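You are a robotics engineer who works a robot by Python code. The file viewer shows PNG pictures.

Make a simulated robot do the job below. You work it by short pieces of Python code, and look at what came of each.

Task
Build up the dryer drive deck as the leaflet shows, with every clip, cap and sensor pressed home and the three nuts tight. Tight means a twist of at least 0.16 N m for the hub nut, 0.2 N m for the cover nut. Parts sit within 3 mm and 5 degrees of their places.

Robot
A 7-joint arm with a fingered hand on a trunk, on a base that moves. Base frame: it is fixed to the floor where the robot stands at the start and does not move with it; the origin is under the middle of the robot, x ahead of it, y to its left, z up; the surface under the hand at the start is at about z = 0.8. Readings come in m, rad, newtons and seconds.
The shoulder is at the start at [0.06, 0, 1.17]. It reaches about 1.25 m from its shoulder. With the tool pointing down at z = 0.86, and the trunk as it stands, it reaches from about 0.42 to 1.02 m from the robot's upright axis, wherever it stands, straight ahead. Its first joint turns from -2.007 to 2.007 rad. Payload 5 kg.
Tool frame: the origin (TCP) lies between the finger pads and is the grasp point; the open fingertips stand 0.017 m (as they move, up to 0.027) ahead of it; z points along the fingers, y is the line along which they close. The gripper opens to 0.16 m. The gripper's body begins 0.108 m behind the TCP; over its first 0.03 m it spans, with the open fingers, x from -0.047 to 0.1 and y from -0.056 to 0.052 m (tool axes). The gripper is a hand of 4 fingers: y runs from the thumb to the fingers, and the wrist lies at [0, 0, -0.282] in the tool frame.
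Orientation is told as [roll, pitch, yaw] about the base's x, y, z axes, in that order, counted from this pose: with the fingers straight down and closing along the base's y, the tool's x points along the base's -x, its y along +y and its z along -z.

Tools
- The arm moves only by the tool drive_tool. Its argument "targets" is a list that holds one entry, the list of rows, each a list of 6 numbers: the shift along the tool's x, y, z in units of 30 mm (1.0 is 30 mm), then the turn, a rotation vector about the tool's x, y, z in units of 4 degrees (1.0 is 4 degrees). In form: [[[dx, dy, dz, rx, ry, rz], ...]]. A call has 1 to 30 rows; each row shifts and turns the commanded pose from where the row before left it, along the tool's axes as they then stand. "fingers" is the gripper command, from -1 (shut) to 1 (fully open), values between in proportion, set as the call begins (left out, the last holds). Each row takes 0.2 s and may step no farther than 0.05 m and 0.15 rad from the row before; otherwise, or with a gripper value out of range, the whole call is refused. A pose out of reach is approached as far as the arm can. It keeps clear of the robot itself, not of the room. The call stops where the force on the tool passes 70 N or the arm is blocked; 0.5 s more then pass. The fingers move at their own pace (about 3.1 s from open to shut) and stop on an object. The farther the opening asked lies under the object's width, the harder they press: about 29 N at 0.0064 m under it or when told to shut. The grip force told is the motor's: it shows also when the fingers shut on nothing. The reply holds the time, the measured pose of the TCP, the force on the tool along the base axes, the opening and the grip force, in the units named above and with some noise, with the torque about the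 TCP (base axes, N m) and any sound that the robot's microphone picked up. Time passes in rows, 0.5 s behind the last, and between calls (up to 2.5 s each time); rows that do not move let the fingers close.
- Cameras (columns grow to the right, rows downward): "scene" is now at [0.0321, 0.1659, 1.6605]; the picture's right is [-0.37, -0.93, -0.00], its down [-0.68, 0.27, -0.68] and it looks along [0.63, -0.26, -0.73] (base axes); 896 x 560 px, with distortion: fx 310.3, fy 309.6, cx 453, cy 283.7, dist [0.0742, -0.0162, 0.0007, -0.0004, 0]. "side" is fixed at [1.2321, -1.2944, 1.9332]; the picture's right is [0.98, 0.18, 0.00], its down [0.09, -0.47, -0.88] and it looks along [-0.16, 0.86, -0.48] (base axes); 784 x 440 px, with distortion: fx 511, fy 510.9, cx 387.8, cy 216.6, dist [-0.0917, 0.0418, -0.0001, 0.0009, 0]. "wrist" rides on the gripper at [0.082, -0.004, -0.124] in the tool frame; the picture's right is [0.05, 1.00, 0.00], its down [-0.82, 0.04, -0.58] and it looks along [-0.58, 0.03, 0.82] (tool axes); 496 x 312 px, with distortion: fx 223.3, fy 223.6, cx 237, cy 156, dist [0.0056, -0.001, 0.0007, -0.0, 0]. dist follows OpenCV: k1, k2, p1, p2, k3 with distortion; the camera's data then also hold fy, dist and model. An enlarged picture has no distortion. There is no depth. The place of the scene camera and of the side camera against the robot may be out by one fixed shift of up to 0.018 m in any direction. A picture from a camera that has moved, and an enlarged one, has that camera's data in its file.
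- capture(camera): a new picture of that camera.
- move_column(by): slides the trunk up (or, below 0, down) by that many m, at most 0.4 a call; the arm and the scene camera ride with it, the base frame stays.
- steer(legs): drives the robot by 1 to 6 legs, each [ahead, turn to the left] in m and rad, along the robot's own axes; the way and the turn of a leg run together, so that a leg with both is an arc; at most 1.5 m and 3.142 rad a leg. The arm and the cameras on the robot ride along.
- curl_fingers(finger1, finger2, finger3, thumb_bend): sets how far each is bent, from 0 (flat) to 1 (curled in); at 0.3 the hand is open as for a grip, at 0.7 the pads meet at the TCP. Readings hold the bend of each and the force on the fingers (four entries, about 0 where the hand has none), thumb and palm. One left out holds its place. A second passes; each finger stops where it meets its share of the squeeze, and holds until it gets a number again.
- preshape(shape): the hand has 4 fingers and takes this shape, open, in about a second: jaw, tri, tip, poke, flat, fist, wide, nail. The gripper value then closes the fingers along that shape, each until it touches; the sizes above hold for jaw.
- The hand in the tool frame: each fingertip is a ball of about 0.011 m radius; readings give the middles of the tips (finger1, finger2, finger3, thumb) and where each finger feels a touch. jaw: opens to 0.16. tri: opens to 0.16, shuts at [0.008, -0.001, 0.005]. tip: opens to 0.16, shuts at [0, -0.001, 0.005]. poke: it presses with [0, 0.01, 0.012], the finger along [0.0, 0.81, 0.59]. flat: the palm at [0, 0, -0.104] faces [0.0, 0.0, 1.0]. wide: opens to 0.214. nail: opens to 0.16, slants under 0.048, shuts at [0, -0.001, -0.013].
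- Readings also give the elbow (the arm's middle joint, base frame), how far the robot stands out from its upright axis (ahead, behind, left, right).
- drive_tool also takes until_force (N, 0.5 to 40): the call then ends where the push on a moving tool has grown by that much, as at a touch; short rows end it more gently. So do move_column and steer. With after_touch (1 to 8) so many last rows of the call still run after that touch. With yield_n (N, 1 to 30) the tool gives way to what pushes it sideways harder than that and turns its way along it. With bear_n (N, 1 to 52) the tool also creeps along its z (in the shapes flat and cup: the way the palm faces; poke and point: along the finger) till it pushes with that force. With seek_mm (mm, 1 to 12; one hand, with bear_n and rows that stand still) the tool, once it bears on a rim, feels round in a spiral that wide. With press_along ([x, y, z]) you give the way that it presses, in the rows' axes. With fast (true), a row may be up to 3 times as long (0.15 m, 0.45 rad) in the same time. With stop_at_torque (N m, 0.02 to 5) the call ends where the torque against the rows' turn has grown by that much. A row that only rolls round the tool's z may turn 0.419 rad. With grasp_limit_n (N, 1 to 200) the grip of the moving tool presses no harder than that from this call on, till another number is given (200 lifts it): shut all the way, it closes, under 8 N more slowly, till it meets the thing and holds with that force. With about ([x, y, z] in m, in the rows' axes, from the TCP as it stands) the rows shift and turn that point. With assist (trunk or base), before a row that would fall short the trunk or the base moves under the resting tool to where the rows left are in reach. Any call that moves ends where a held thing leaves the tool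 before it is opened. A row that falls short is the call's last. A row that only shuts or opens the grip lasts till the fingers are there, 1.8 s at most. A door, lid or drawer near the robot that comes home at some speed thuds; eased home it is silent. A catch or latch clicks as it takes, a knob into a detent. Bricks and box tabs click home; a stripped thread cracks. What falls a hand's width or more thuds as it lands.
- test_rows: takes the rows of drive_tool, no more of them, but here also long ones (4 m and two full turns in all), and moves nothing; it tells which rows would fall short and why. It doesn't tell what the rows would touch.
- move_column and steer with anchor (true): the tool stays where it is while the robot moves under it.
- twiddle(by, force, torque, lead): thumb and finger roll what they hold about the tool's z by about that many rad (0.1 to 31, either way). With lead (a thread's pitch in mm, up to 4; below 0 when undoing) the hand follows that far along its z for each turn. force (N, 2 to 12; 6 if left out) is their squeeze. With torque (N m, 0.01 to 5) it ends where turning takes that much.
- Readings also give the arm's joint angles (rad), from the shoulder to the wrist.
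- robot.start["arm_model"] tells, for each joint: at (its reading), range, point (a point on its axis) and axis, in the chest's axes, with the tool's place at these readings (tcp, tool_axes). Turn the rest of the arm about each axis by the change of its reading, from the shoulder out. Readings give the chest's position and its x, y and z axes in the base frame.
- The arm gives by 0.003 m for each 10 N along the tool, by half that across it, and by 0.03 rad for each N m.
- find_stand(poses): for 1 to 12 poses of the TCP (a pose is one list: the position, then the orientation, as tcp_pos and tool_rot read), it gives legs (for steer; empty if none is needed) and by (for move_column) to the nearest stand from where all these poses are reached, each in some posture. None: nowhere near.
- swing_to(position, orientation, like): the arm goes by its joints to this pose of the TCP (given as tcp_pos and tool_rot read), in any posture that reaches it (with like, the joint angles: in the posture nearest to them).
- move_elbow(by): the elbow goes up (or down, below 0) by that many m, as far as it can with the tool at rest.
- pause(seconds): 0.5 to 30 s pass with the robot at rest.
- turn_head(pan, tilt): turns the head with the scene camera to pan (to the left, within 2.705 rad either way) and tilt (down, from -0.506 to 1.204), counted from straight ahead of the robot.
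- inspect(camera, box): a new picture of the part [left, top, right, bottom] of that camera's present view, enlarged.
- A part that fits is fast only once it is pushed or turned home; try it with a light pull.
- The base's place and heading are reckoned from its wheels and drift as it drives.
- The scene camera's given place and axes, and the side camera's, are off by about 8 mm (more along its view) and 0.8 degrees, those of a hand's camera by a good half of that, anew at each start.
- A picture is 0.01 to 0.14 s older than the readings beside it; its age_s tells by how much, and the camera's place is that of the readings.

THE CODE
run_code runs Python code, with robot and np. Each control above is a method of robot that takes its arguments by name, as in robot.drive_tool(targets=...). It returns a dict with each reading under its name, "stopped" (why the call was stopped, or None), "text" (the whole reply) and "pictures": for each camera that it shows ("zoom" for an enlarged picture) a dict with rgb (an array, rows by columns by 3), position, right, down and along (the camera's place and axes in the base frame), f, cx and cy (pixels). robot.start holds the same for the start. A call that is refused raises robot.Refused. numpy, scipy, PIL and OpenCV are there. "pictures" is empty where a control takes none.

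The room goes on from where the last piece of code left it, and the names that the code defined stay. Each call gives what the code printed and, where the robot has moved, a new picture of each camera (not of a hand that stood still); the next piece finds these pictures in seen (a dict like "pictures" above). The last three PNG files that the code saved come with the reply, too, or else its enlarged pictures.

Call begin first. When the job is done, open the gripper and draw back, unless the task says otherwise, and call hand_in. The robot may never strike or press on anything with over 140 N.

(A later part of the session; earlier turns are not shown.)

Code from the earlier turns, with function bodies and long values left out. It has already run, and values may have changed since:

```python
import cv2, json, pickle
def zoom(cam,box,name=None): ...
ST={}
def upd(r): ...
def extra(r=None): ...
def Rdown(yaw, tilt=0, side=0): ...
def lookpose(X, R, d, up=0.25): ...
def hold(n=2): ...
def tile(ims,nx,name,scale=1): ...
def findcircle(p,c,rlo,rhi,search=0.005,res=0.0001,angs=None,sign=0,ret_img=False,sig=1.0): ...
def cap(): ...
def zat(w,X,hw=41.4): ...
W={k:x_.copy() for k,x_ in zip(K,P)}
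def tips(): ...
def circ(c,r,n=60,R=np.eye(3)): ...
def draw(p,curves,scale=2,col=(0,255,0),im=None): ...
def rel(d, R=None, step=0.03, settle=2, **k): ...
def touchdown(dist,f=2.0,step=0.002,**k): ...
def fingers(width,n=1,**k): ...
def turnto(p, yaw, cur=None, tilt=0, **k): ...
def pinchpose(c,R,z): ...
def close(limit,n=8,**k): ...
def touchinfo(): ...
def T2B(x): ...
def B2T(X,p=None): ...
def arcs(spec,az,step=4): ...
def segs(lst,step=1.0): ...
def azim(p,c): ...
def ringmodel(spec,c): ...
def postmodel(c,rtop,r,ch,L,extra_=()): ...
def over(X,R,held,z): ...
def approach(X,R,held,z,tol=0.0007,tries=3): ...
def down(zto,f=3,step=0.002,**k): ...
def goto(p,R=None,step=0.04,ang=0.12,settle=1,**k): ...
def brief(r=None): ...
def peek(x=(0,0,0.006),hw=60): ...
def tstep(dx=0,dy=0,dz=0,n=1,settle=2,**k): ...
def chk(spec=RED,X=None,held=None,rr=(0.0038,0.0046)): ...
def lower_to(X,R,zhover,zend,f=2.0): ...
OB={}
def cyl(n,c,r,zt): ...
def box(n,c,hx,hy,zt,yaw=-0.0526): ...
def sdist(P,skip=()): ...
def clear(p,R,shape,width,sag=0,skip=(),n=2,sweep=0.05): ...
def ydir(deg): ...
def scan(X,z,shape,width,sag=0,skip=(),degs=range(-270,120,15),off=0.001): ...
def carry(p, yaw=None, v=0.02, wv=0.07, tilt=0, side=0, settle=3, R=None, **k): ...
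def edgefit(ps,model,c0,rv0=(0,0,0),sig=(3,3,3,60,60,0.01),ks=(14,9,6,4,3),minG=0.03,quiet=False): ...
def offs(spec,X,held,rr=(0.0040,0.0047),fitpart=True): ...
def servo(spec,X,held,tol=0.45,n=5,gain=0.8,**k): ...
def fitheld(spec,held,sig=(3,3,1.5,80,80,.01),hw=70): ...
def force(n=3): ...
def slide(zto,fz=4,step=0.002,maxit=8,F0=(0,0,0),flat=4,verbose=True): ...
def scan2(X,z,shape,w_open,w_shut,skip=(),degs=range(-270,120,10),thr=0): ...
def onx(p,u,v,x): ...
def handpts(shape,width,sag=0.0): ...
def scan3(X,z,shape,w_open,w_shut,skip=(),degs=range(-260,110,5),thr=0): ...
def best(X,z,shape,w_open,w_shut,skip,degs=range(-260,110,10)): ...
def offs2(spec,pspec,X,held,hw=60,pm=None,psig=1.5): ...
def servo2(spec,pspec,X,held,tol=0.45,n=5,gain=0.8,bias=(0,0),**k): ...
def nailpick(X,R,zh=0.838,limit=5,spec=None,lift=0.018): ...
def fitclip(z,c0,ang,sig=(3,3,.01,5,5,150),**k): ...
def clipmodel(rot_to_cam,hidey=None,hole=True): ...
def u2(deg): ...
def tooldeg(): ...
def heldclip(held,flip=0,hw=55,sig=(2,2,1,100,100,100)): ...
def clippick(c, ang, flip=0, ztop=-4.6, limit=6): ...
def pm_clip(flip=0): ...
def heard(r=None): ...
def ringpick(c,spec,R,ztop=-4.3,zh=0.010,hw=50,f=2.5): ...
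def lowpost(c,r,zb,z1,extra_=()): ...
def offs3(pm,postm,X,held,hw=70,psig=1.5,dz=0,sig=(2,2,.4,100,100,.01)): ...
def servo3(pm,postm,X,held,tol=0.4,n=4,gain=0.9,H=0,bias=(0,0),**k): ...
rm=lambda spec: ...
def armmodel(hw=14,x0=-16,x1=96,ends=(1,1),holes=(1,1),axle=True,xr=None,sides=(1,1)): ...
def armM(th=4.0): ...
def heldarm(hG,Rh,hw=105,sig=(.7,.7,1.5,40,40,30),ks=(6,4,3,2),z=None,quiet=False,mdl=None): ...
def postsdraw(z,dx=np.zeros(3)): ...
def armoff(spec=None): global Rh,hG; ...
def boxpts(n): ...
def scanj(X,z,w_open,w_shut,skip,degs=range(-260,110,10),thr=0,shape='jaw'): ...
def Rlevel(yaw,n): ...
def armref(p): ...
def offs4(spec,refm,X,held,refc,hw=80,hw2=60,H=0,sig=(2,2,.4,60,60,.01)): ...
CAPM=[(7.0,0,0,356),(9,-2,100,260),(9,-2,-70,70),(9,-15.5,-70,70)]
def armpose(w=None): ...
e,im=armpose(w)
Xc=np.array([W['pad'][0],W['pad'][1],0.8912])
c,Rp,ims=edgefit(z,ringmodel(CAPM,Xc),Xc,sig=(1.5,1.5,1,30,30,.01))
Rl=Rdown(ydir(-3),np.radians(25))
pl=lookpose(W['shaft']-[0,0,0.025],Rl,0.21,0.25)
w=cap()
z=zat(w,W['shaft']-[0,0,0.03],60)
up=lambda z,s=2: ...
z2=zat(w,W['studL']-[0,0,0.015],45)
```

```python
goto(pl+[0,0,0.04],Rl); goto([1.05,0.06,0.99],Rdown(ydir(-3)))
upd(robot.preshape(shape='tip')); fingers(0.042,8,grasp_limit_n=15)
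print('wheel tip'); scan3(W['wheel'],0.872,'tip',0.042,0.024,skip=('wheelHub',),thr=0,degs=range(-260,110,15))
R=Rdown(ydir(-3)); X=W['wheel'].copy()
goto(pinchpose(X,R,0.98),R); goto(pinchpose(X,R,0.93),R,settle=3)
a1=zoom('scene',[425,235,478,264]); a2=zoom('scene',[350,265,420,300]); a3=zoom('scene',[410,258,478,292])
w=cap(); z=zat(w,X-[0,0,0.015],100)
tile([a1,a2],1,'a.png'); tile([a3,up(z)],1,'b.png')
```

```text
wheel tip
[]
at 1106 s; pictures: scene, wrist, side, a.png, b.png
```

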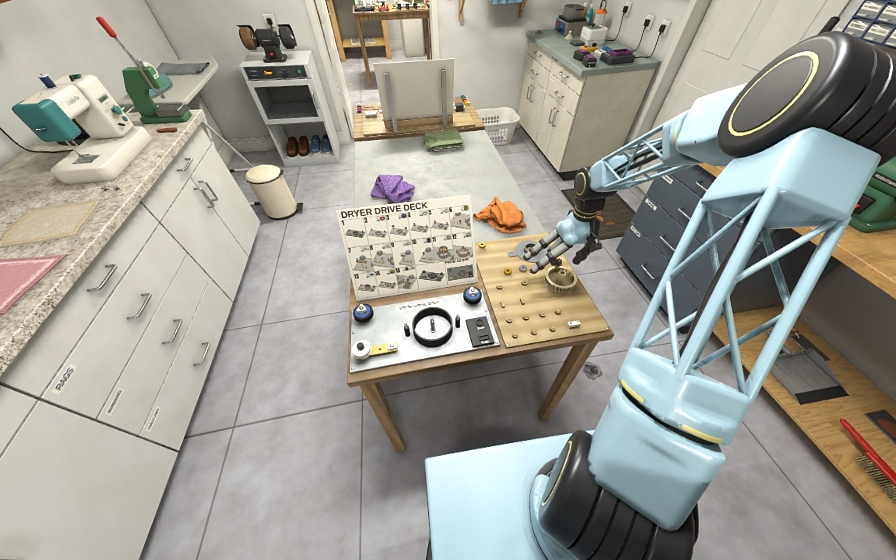

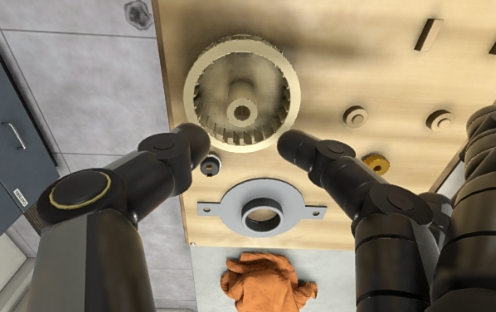

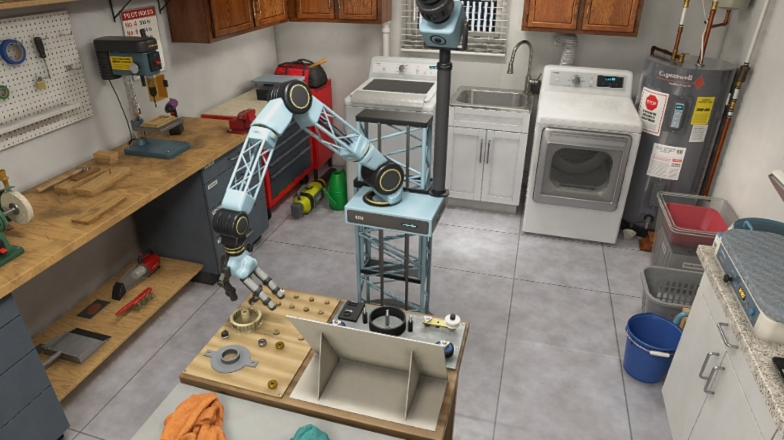

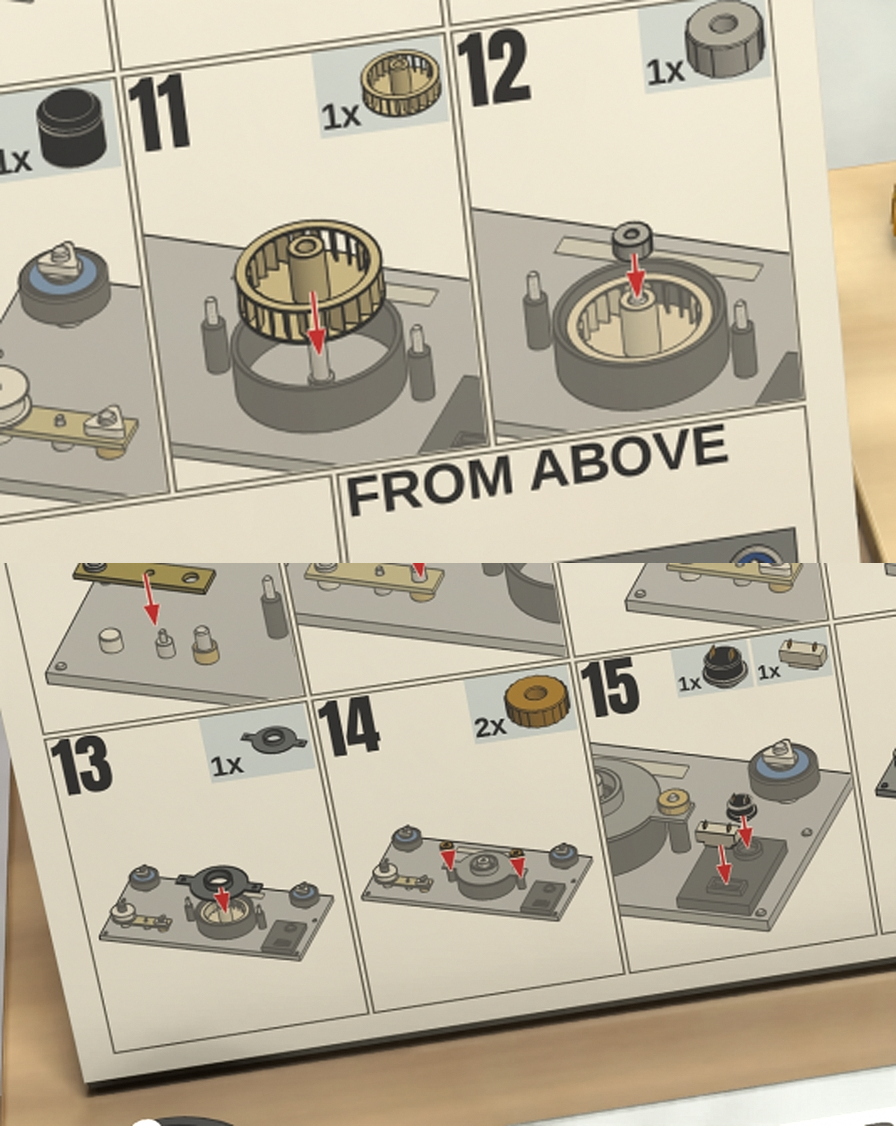

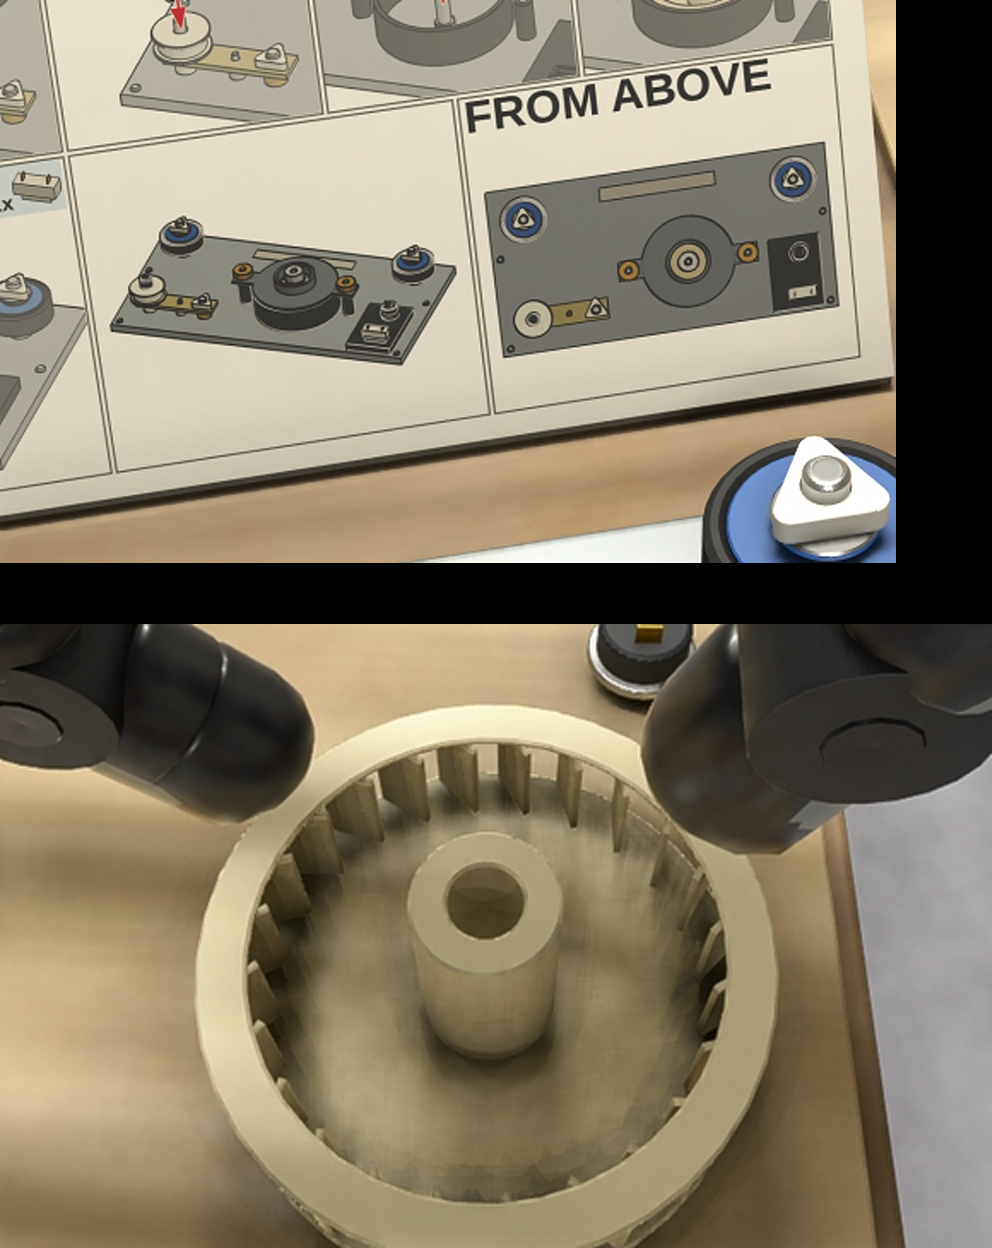

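```python
R=Rdown(ydir(87)); turnto(pinchpose(X,R,0.93),ydir(87)); fingers(0.034,3); goto(pinchpose(X,R,0.905),R,step=0.015,settle=3)
w=cap(); z=zat(w,X-[0,0,0.008],100); z1=zat(w,X,40)
c1,r1,s1=findcircle(z1,X,0.012,0.014); c2,r2,s2=findcircle(z1,X,0.006,0.0075); print(c1,r1,c2,r2)
for zz in (0.858,0.860,0.862,0.864):
    Xr=np.array([c2[0],c2[1],zz]); a_,ra_,_=findcircle(z,Xr,0.049,0.054,res=0.0002,angs=np.arange(110,250,3.)); b_,rb_,_=findcircle(z,Xr,0.041,0.046,res=0.0002,angs=np.arange(80,280,3.)); print(zz,(a_-c2)[:2]*1e3,ra_,(b_-c2)[:2]*1e3,rb_)
tile([draw(z,[circ(c1,r1),circ(c2,r2),circ(a_,ra_),circ(b_,rb_)])],1,'a.png')
```

```text
[ 0.6102 -0.0752  0.8762] 0.012975000000000002 [ 0.6102 -0.0752  0.8762] 0.006469999999999999
0.858 [-0.16 -0.06] 0.051889999999999985 [-0.08 -0.46] 0.043169999999999986
0.86 [-1.03 -0.15] 0.05127999999999999 [-1.01 -0.55] 0.04263999999999999
0.862 [-2.13 -0.2 ] 0.05053 [-1.85 -0.6 ] 0.04214999999999999
0.864 [-2.74 -0.29] 0.05005999999999999 [-2.92 -0.65] 0.041569999999999996
at 1112 s; pictures: scene, wrist, side, a.png
```

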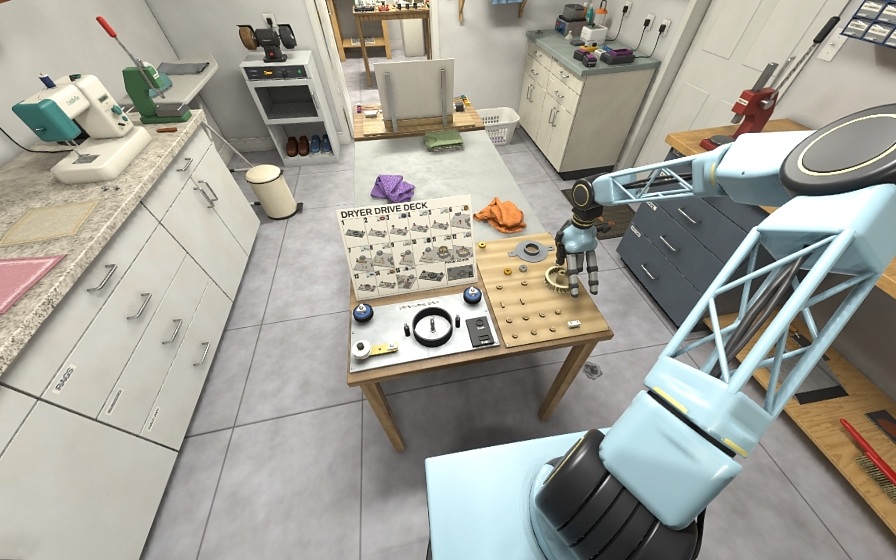

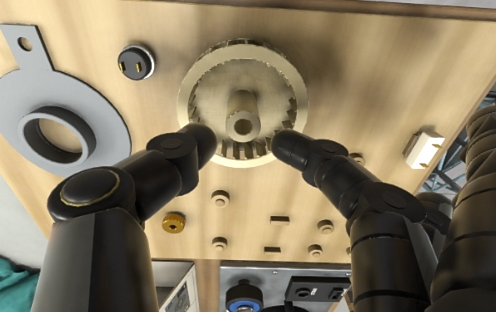

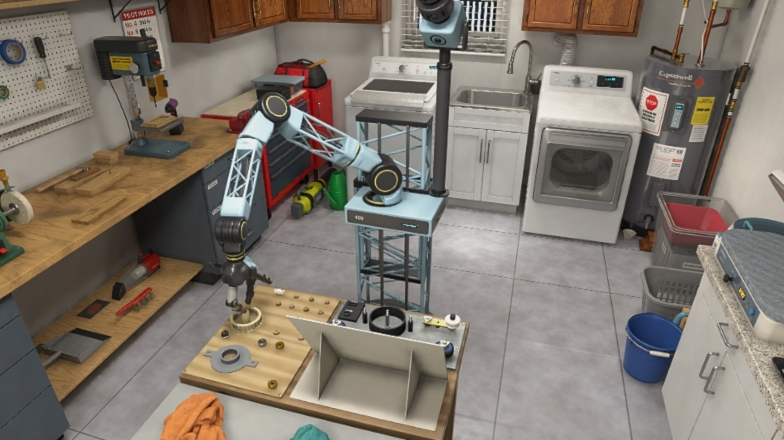

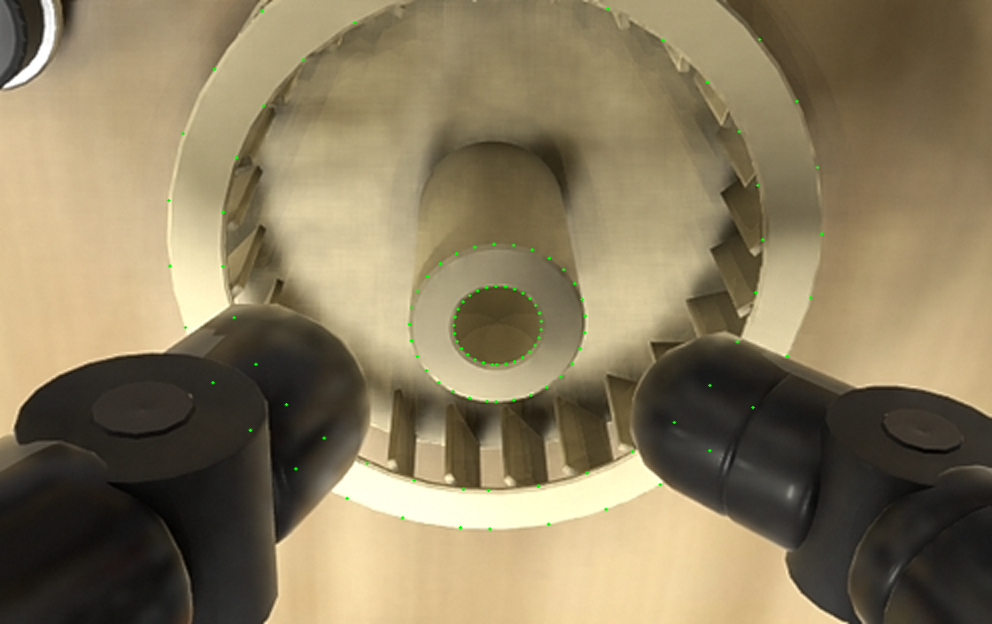

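```python
WHL=[(12.9,-0.3,-60,60),(12.9,-0.3,130,230),(6.6,-0.3,0,356),(52,-18.3,-75,75),(43,-18,-75,75),(52,-18.3,160,200),(43,-18,160,200)]
X=c2.copy()
lower_to(X,R,0.886,0.872,f=2.5); hold(2); h=B2T(X)
def fitwheel(h,sig=(2,2,1,60,60,.01),hw=105):
    z=peek(h+np.array([0,0,0.022]),hw); c0=z['tcp']+z['Rt']@h
    c,Rp,ims=edgefit(z,ringmodel(WHL,c0),c0,sig=sig,quiet=True,ks=(9,6,4,3)); h=B2T(c,z); n=z['Rt'].T@Rp[:,2]; print('  held',np.round(h*1e3,2),'n',np.round(n[:2],4),'up base deg',np.round(np.degrees(Rp[:2,2]),2)); return h,n,ims[0]
for i in range(3):
    h,n,im0=fitwheel(h,sig=(2,2,1,1,1,.01))
    if abs(h[0])<0.0005 and abs(h[1]+0.001)<0.001: break
    d=np.array([h[0],h[1]+0.001,0])*0.85; tstep(*(d*1e3),settle=3); h=h-d
close(6,7); close(14,4); brief(); tips(); touchinfo()
carry(ST['p']+[0,0,0.006],v=0.002); h,n,im=fitwheel(h); upd(robot.pause(seconds=2)); h,n,im=fitwheel(h); brief()
tile([im0,im],1,'a.png')
```

```text
t 1116.4 p [ 0.6105 -0.0737  0.872 ] rot [-0.005 -0.009 -0.051] F [-0.1 -0.2 -0.1] T [0.02 0.01 0.03] w 0.0332 g 0.0 stop 
[]
err [0.3 0.5]
  held [-1.15 -0.85 -4.85] n [-0.0086 -0.0049] up base deg [0. 0.]
  held [-0.12 -0.84 -5.31] n [-0.0084 -0.0053] up base deg [ 0.01 -0.  ]
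t 1121.0 p [ 0.6113 -0.074   0.8708] rot [-0.005 -0.007 -0.051] F [0.5 0.5 0.1] T [ 0.03  0.   -0.01] w 0.0223 g 13.9 stop 
tip w 0.0223 bend [0.27, 0.65, 0.18, 0.65] tips [[0.029, 0.0943, 0.0038], [-0.0004, 0.021, 0.0055], [-0.0298, 0.1041, 0.0016], [0.0, -0.0237, 0.0039]] ff [0.0, 11.8, 0.0, 0.0, 12.0, 0.0]
['touch: [-, [-0.0007, 0.0128, 0.0059], -, [0.0, -0.0125, 0.0036]]']
  held [-0.32  0.19 -6.26] n [-0.0132  0.0167] up base deg [0.3  1.23]
  held [-0.47  0.42 -5.9 ] n [-0.0093  0.0167] up base deg [0.08 1.24]
t 1124.7 p [ 0.6119 -0.0744  0.877 ] rot [-0.005 -0.009 -0.051] F [ 0.1 -0.7 -0.4] T [-0.01  0.03  0.03] w 0.0223 g 13.3 stop
at 1125 s; pictures: scene, wrist, side, a.png
```

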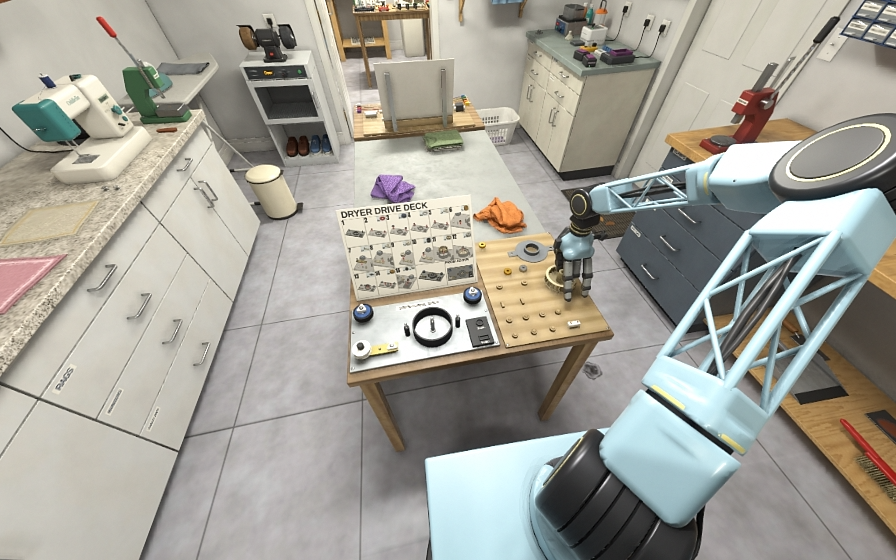

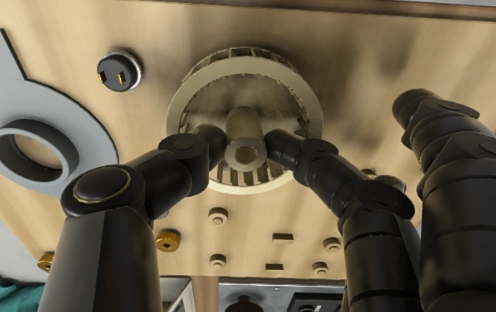

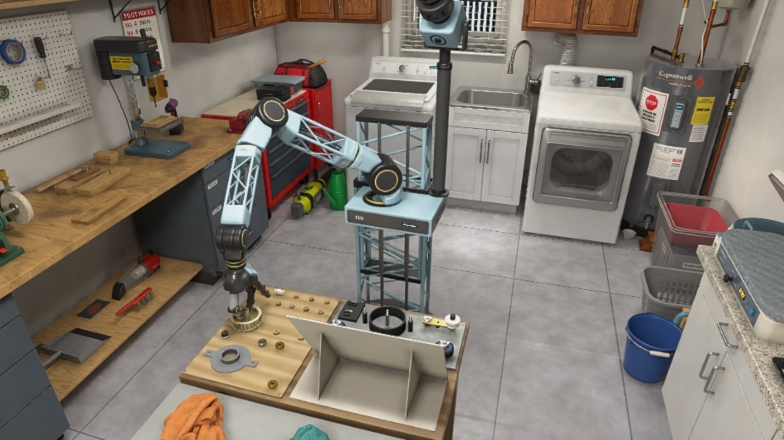

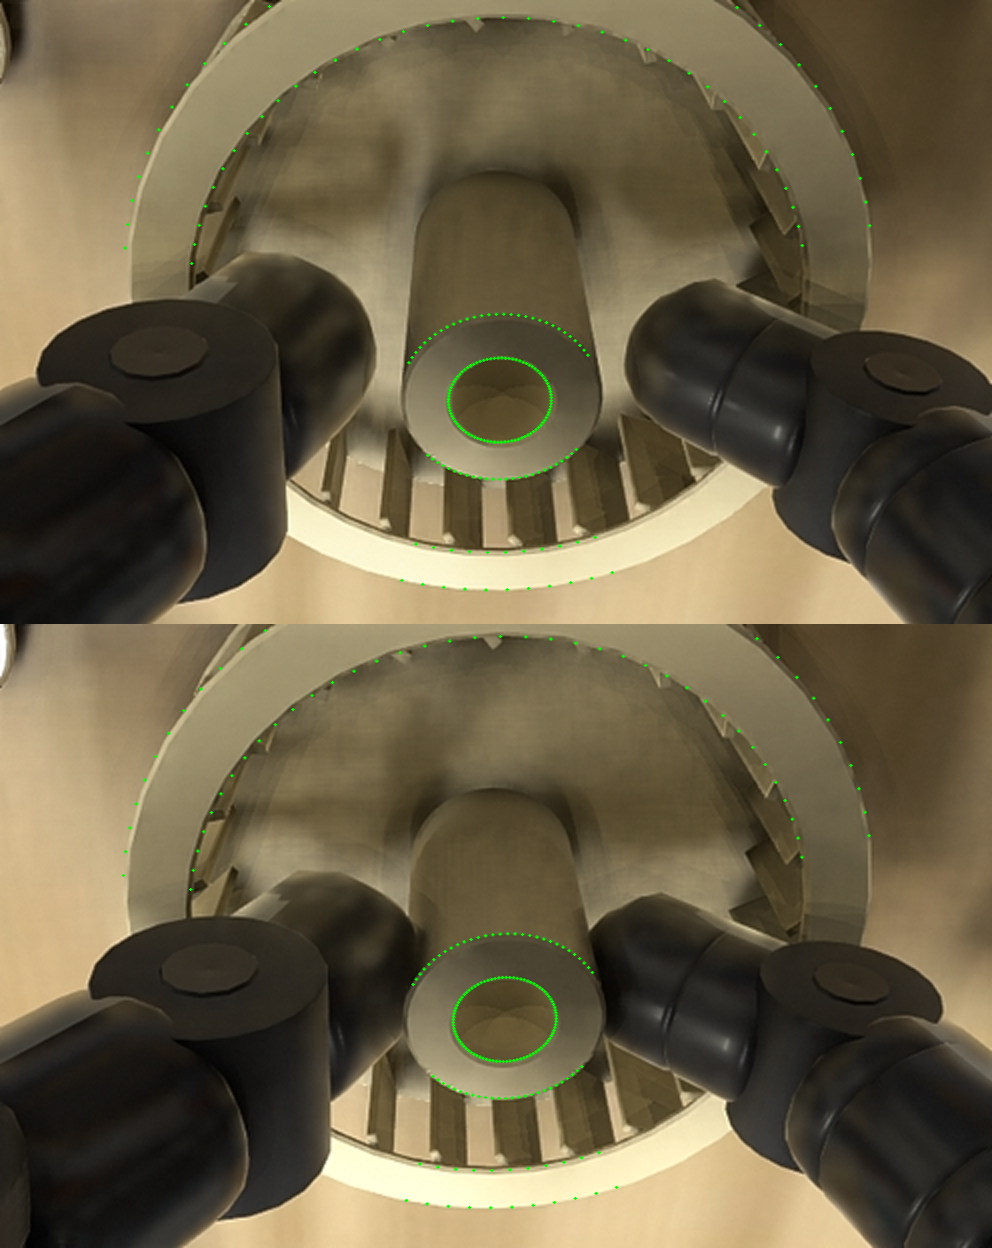

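```python
del OB['wheel'],OB['wheelHub']
WHL=WHL+[(13,-45,-70,70)]
carry([0.63,-0.05,0.965],v=0.012); h,n,im=fitwheel(h)
X=W['shaft'].copy(); R=Rlevel(ydir(87),n); HB=h-n*0.048
carry(over(X,R,HB,0.965),ydir(87),v=0.02,R=R); h,n,im=fitwheel(h); HB=h-n*0.048; R=Rlevel(ydir(87),n)
approach(X,R,HB,0.948); h,n,im=fitwheel(h); HB=h-n*0.048
w=cap(); z=zat(w,X+[-0.03,0,-0.035],130)
tile([im,draw(z,[circ(X-[0,0,0.0278],0.056,120),circ(X-[0,0,0.0278],0.060,120),circ(W['studR'],0.003)],col=(0,255,255))],1,'a.png')
```

```text
held [-0.66  0.34 -5.75] n [-0.0084  0.0094] up base deg [-0.06  0.43]
  held [-0.58  0.41 -5.79] n [-0.0075  0.013 ] up base deg [-0.11  0.63]
approach err mm [0.5 0.3 0.5]
  held [-0.59  0.41 -5.79] n [-0.0077  0.0134] up base deg [ 0.23 -0.46]
at 1138 s; pictures: scene, wrist, side, a.png
```

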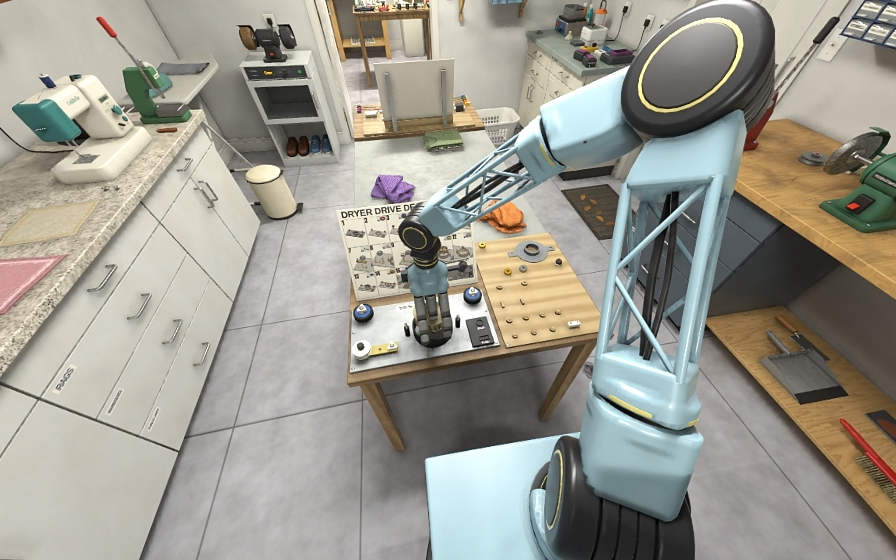

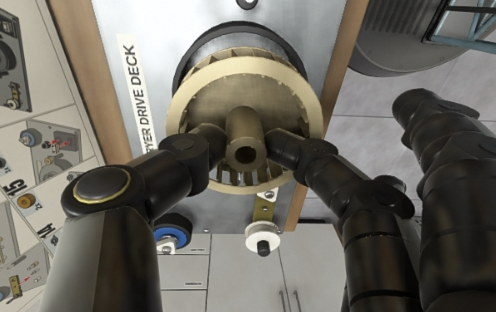

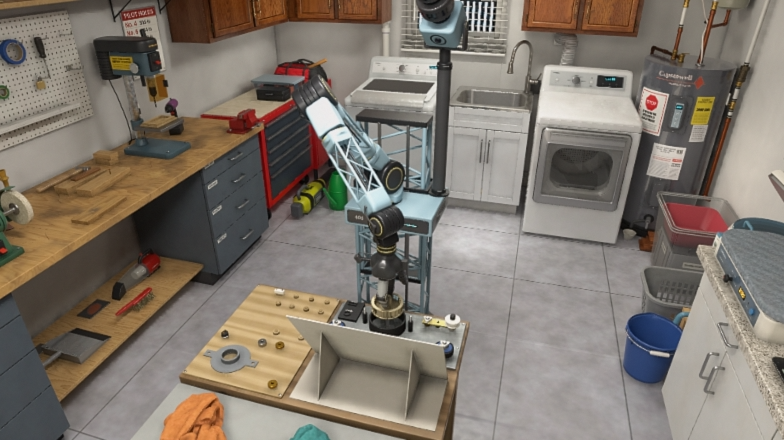

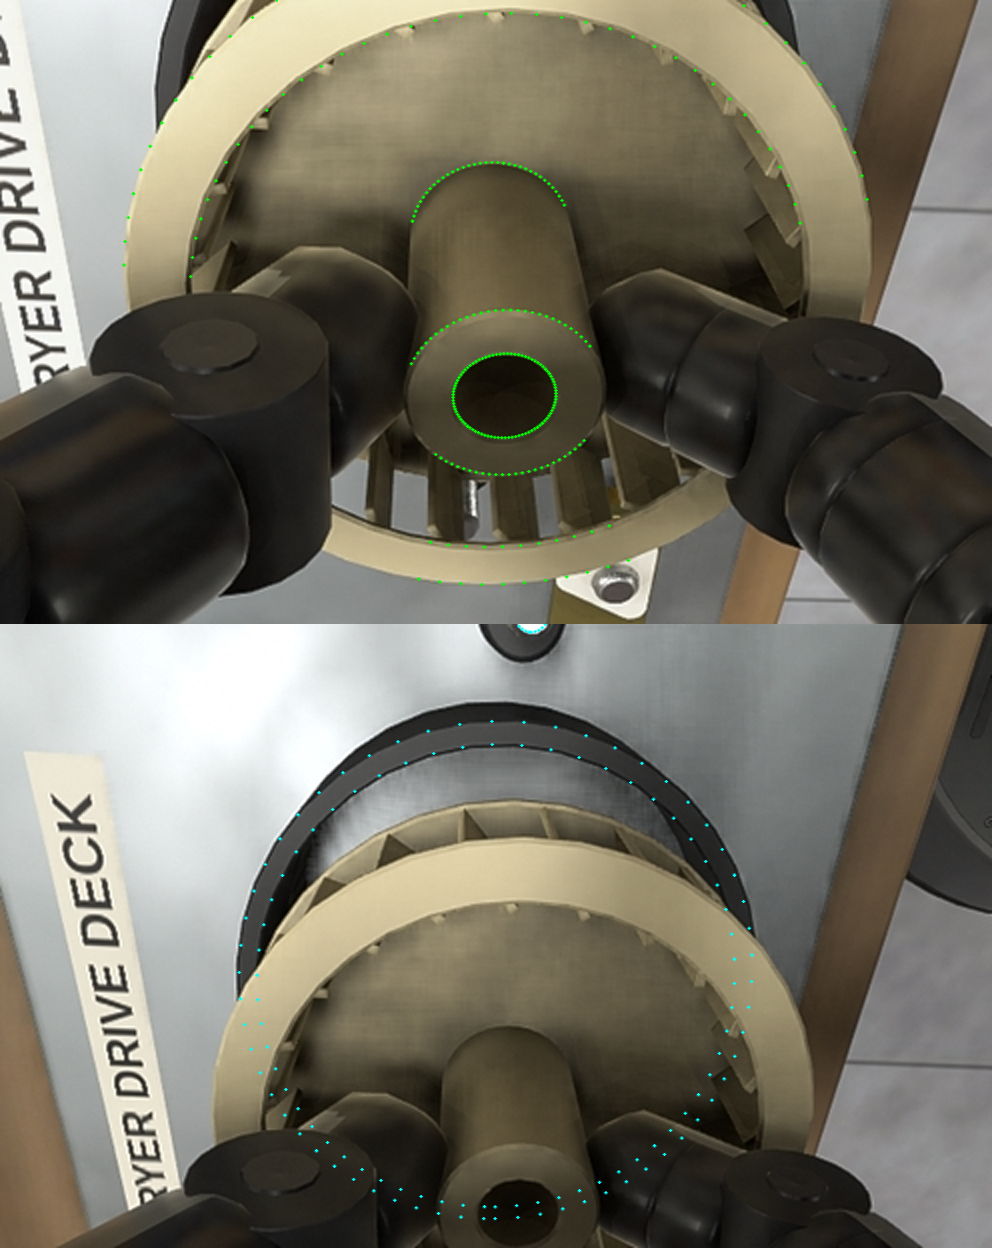

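```python
F0=force(); r=down(0.930,2,step=0.002)
RNG=ringmodel([(56,-27.8,-65,65),(60,-27.8,-75,75)],X)
def wheeloff(h):
    w=cap(); z=zat(w,T2B(h+np.array([0,0,0.022])),105); c0=z['tcp']+z['Rt']@h
    c,Rp,ims=edgefit(z,ringmodel(WHL,c0),c0,sig=(2,2,.4,60,60,.01),quiet=True,ks=(9,6,4,3)); hb=B2T(c-Rp[:,2]*0.048,z)
    z2=zat(w,X+[-0.035,0,-0.028],110); ca,_,ims2=edgefit(z2,RNG,X,sig=(1.5,1.5,.01,.01,.01,.01),ks=(6,4,3),quiet=True)
    dB=z2['Rt']@((B2T(ca,z2)-hb)*1e3); print('  off',np.round(dB,2),'up deg',np.round(np.degrees(Rp[:2,2]),2),'ref',np.round((ca-X)[:2]*1e3,1),'held',np.round(B2T(c,z)*1e3,1)); return dB,ims[0],ims2[0]
for i in range(3):
    dB,im,im2=wheeloff(h)
    if np.hypot(*dB[:2])<0.45: break
    if i<2: rel([dB[0]*0.9e-3,dB[1]*0.9e-3,0],settle=3)
r=down(0.915,2.5,step=0.001); print(force()-F0); dB,im,_=wheeloff(h)
tile([im,im2],1,'a.png')
```

```text
t 1141.1 p [1.0775 0.011  0.9301] rot [ 0.021 -0.003 -0.05 ] F [-0.5  0.4 -0.3] T [-0.01  0.02 -0.01] w 0.0222 g 14.0 stop 
  off [ 0.49 -0.38 11.95] up deg [ 0.21 -0.45] ref [-0.4 -1. ] held [-0.6  0.4 -5.8]
  off [ 0.36 -0.34 11.75] up deg [ 0.2  -0.44] ref [-0.4 -0.9] held [-0.6  0.4 -5.8]
  off [-0.86 -1.07 12.03] up deg [ 0.23 -0.44] ref [-1.  -0.1] held [-0.6  0.4 -5.8]
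t 1146.4 p [1.0786 0.0121 0.917 ] rot [ 0.021 -0.003 -0.05 ] F [-0.2  0.2 -1.2] T [0.05 0.02 0.04] w 0.0222 g 14.2 stop 
[ 1.5 -0.4 -0.4]
  off [-0.86 -0.68 25.34] up deg [ 0.3  -0.42] ref [-0.8 -0.6] held [-0.6  0.4 -5.8]
at 1147 s; pictures: scene, wrist, side, a.png
```

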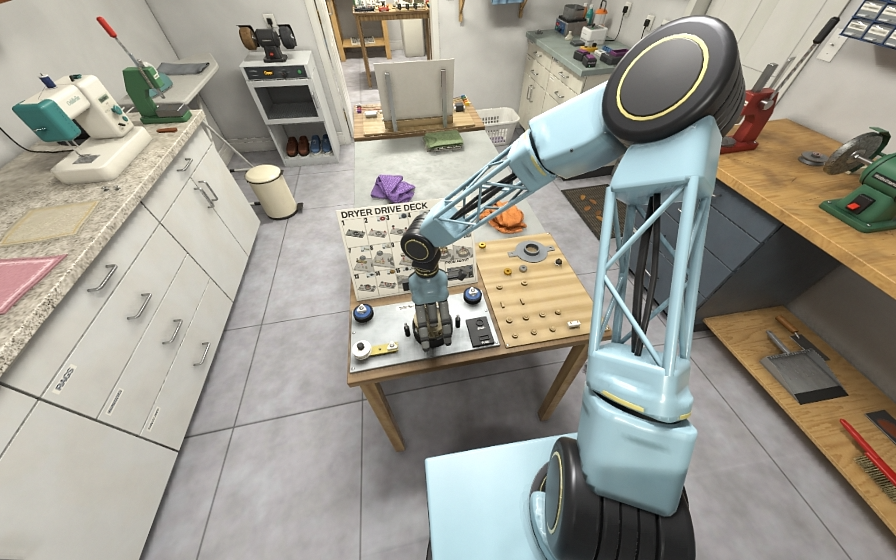

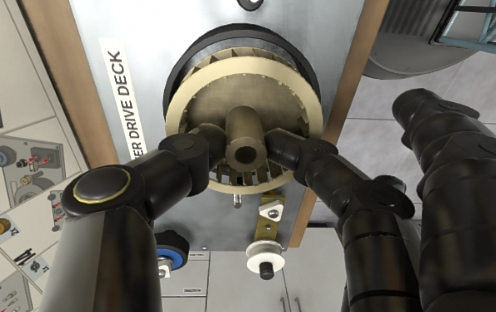

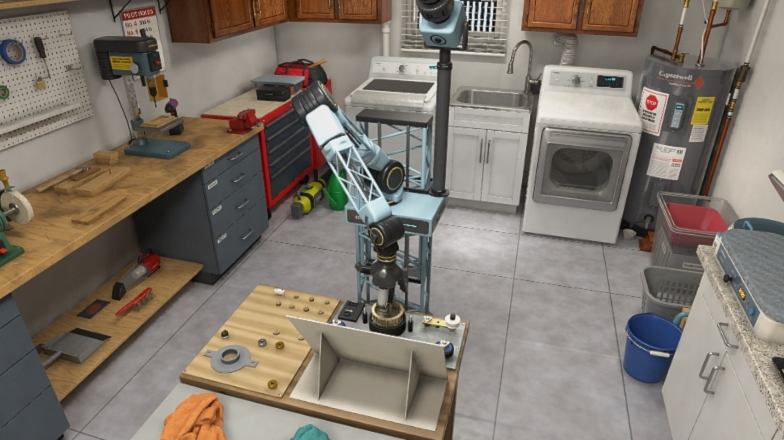

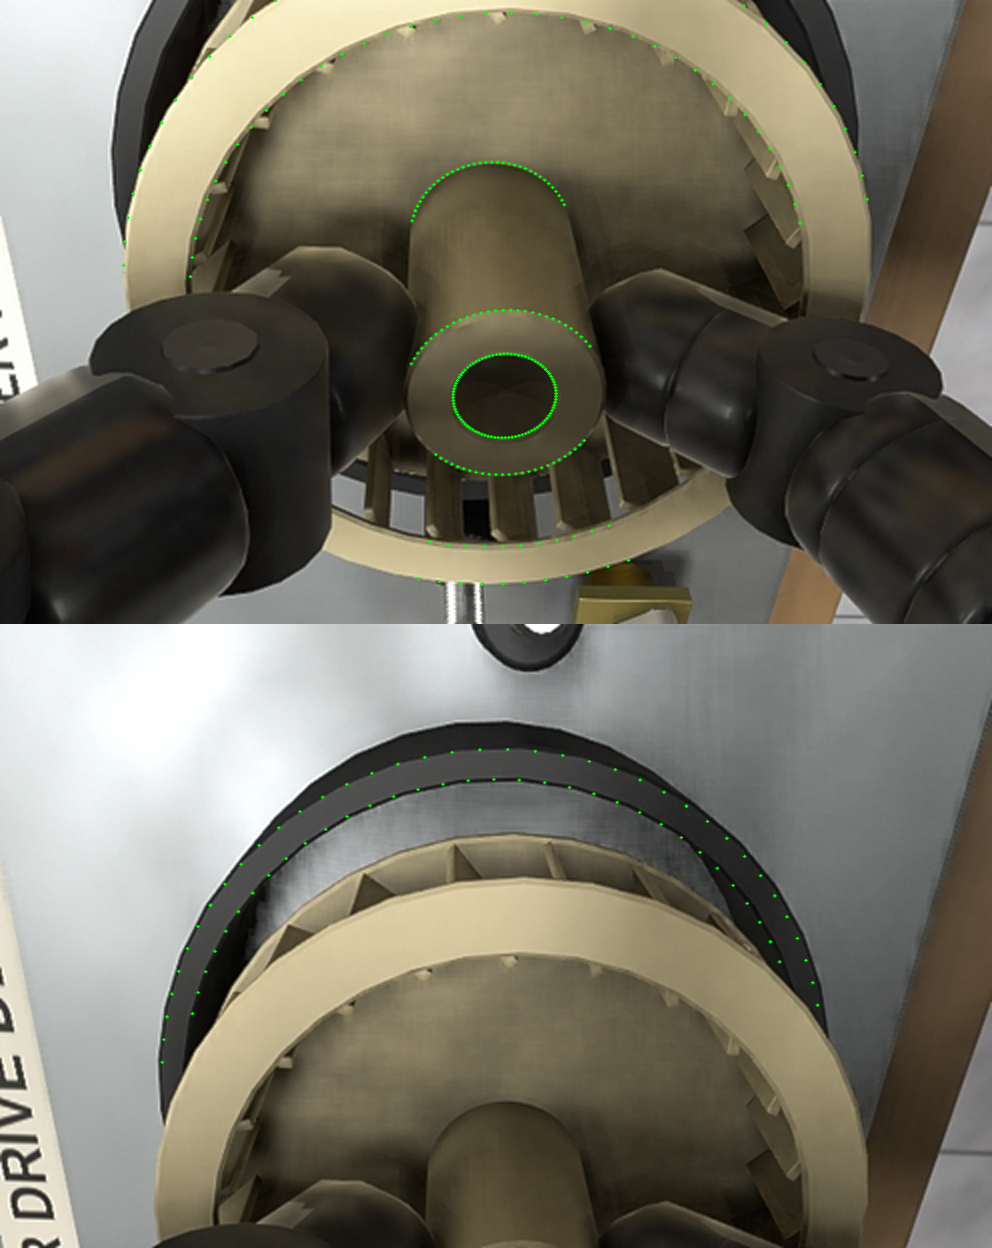

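```python
print(slide(0.874,fz=3,step=0.002,F0=F0)); touchinfo()
h,n,im=fitwheel(h); print(T2B(h)); tile([im],1,'a.png')
```

```text
z 0.9171 F [0.1 0.3 0.5]
   z 0.8972 F [0.1 0.1 0.6]
   z 0.878 F [-0.2 -0.1  0.4]
t 1158.0 p [1.079  0.0132 0.8777] rot [ 0.021 -0.003 -0.05 ] F [-0.2  0.2  0.9] T [-0.02 -0.01  0.02] w 0.0224 g 14.1 stop 
True
['touch: [-, [-0.0017, 0.0127, 0.0052], -, [0.0015, -0.0132, 0.0032]]']
  held [-0.34  0.13 -6.03] n [-0.0037  0.014 ] up base deg [ 0.02 -0.39]
[1.0793 0.0132 0.8837]
at 1158 s; pictures: scene, wrist, side, a.png
```

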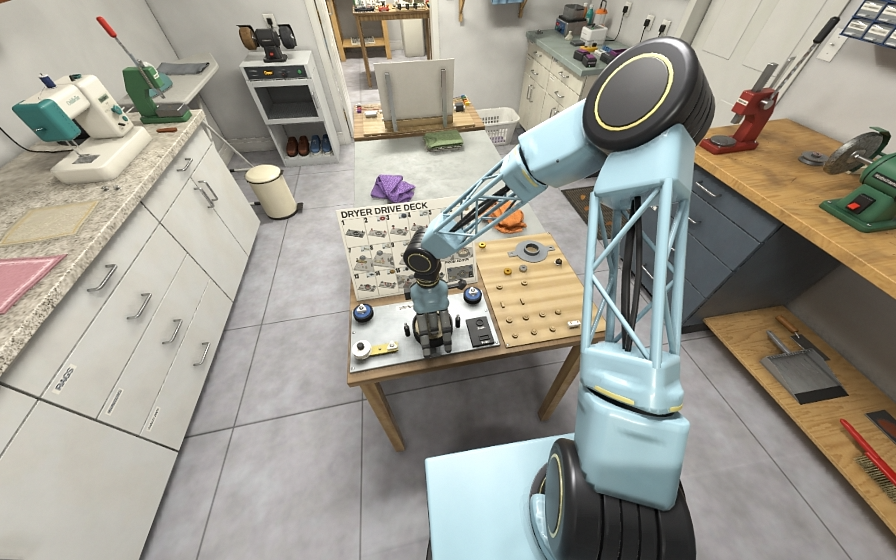

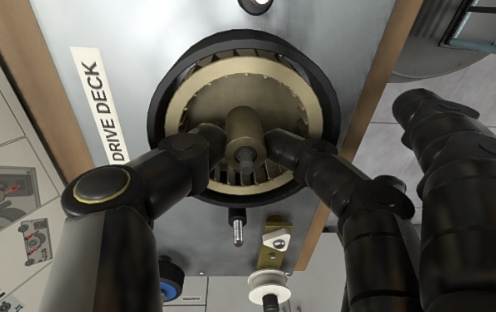

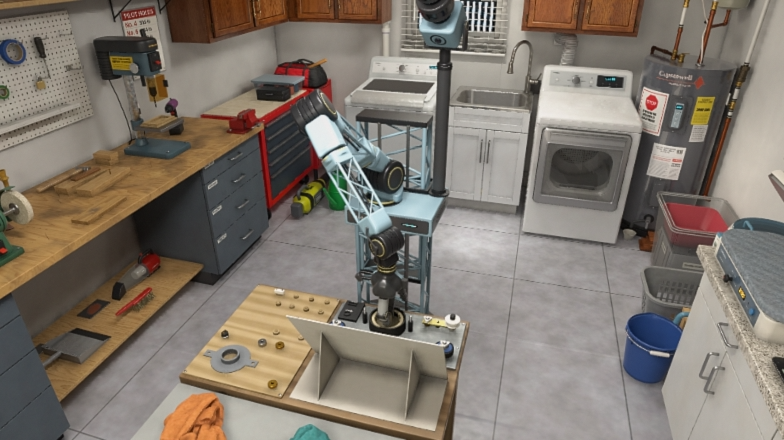

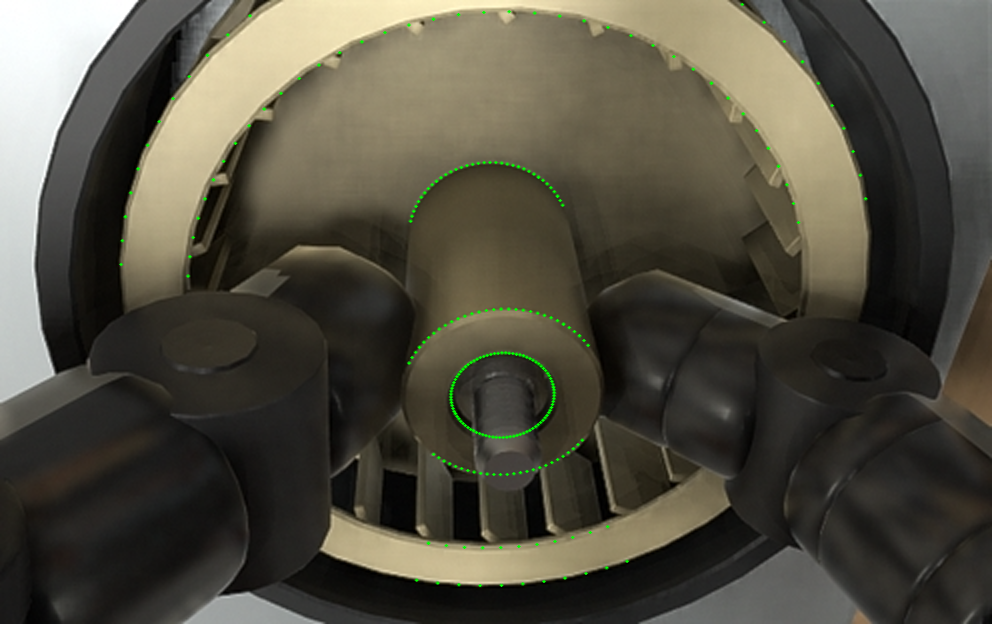

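```python
fingers(0.034,5); rel([0,0,0.04],step=0.008); rel([0,0,0.05])
cyl('wheelD',W['shaft'],0.052,0.866); cyl('hubD',W['shaft'],0.013,0.884)
upd(robot.preshape(shape='nail')); fingers(0.028,9,grasp_limit_n=4); extra()
print('nutH'); scan3(W['nutH'],0.838,'nail',0.028,0.017,skip=('nutH',),thr=0)
print('shaft'); scan3(W['shaft'],0.8935,'nail',0.028,0.017,skip=('shaft',),thr=0,degs=range(-260,160,10))
```

```text
>> mean force: [-0.04, 0.11, -0.15] | joints allow a turn about the tool's z of: [6.283, -1.222]
nutH
[(-260, 16.6, 'pedR2', 0), (-255, 19.6, 'pedR2', 0), (-250, 22.8, 'pedR2', 0), (-245, 26.0, 'pedR2', 0), (-240, 27.2, 'nut1', 1), (-235, 25.0, 'nut1', 1), (-230, 22.4, 'nut1', 1), (-225, 19.7, 'nut1', 1), (-220, 16.8, 'nut1', 1), (-215, 13.9, 'nut1', 1), (-210, 9.1, 'statP', 3), (-185, 1.2, 'statP', 3), (-55, 1.7, 'coverE', 2), (-50, 8.6, 'coverE', 2), (-45, 15.0, 'coverE', 2), (-40, 18.3, 'nut1', 0), (-35, 15.4, 'nut1', 0), (-30, 12.6, 'nut1', 0), (-25, 10.0, 'nut1', 0), (-20, 7.8, 'nut1', 0), (-15, 6.2, 'nut1', 0), (-10, 5.1, 'nut1', 0), (-5, 4.4, 'nut1', 0), (0, 4.1, 'nut1', 0), (5, 4.1, 'pedR1', 3, 'sag:pedR1'), (20, 0.3, 'pedR1', 3, 'sag:pedR1'), (25, 5.9, 'pedR1', 3), (30, 7.2, 'pedR1', 2), (35, 0.7, 'pedR1', 2, 'sag:pedR1'), (50, 3.0, 'pedR1', 2, 'sag:pedR1'), (55, 6.7, 'blkB', 3), (60, 10.1, 'pedR2', 0), (65, 9.1, 'pedR2', 0), (70, 8.6, 'pedR2', 0), (75, 7.9, 'blkB', 2), (80, 5.9, 'blkB', 2), (85, 9.9, 'blkB', 2), (90, 11.7, 'pedR2', 0), (95, 13.9, 'pedR2', 0), (100, 16.6, 'pedR2', 0), (105, 19.6, 'pedR2', 0)]
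shaft
[(-260, 11.5, 'hubD', 0), (-250, 11.5, 'hubD', 0), (-240, 11.5, 'hubD', 0), (-230, 11.5, 'hubD', 0), (-220, 11.5, 'hubD', 0), (-210, 9.4, 'studR', 3), (-200, 6.3, 'studR', 3), (-190, 11.5, 'hubD', 0), (-180, 11.5, 'hubD', 0), (-170, 7.5, 'studR', 2), (-160, 7.3, 'studR', 2), (-150, 11.5, 'hubD', 0), (-140, 11.5, 'hubD', 0), (-130, 11.5, 'hubD', 0), (-120, 11.5, 'hubD', 0), (-110, 11.5, 'hubD', 0), (-100, 11.5, 'hubD', 0), (-90, 11.5, 'hubD', 0), (-80, 11.5, 'hubD', 0), (-70, 11.5, 'hubD', 0), (-60, 11.5, 'hubD', 0), (-50, 11.5, 'hubD', 0), (-40, 11.5, 'hubD', 0), (-30, 9.4, 'studL', 3), (-20, 6.1, 'studL', 3), (-10, 11.5, 'hubD', 0), (0, 11.5, 'hubD', 0), (10, 7.4, 'studL', 2), (20, 7.1, 'studL', 2), (30, 11.5, 'hubD', 0), (40, 11.5, 'hubD', 0), (50, 11.5, 'hubD', 0), (60, 11.5, 'hubD', 0), (70, 11.5, 'hubD', 0), (80, 11.5, 'hubD', 0), (90, 11.5, 'hubD', 0), (100, 11.5, 'hubD', 0), (110, 11.5, 'hubD', 0), (120, 11.5, 'hubD', 0), (130, 11.5, 'hubD', 0), (140, 11.5, 'hubD', 0), (150, 9.4, 'studR', 3)]
at 1168 s; pictures: scene, wrist, side
```

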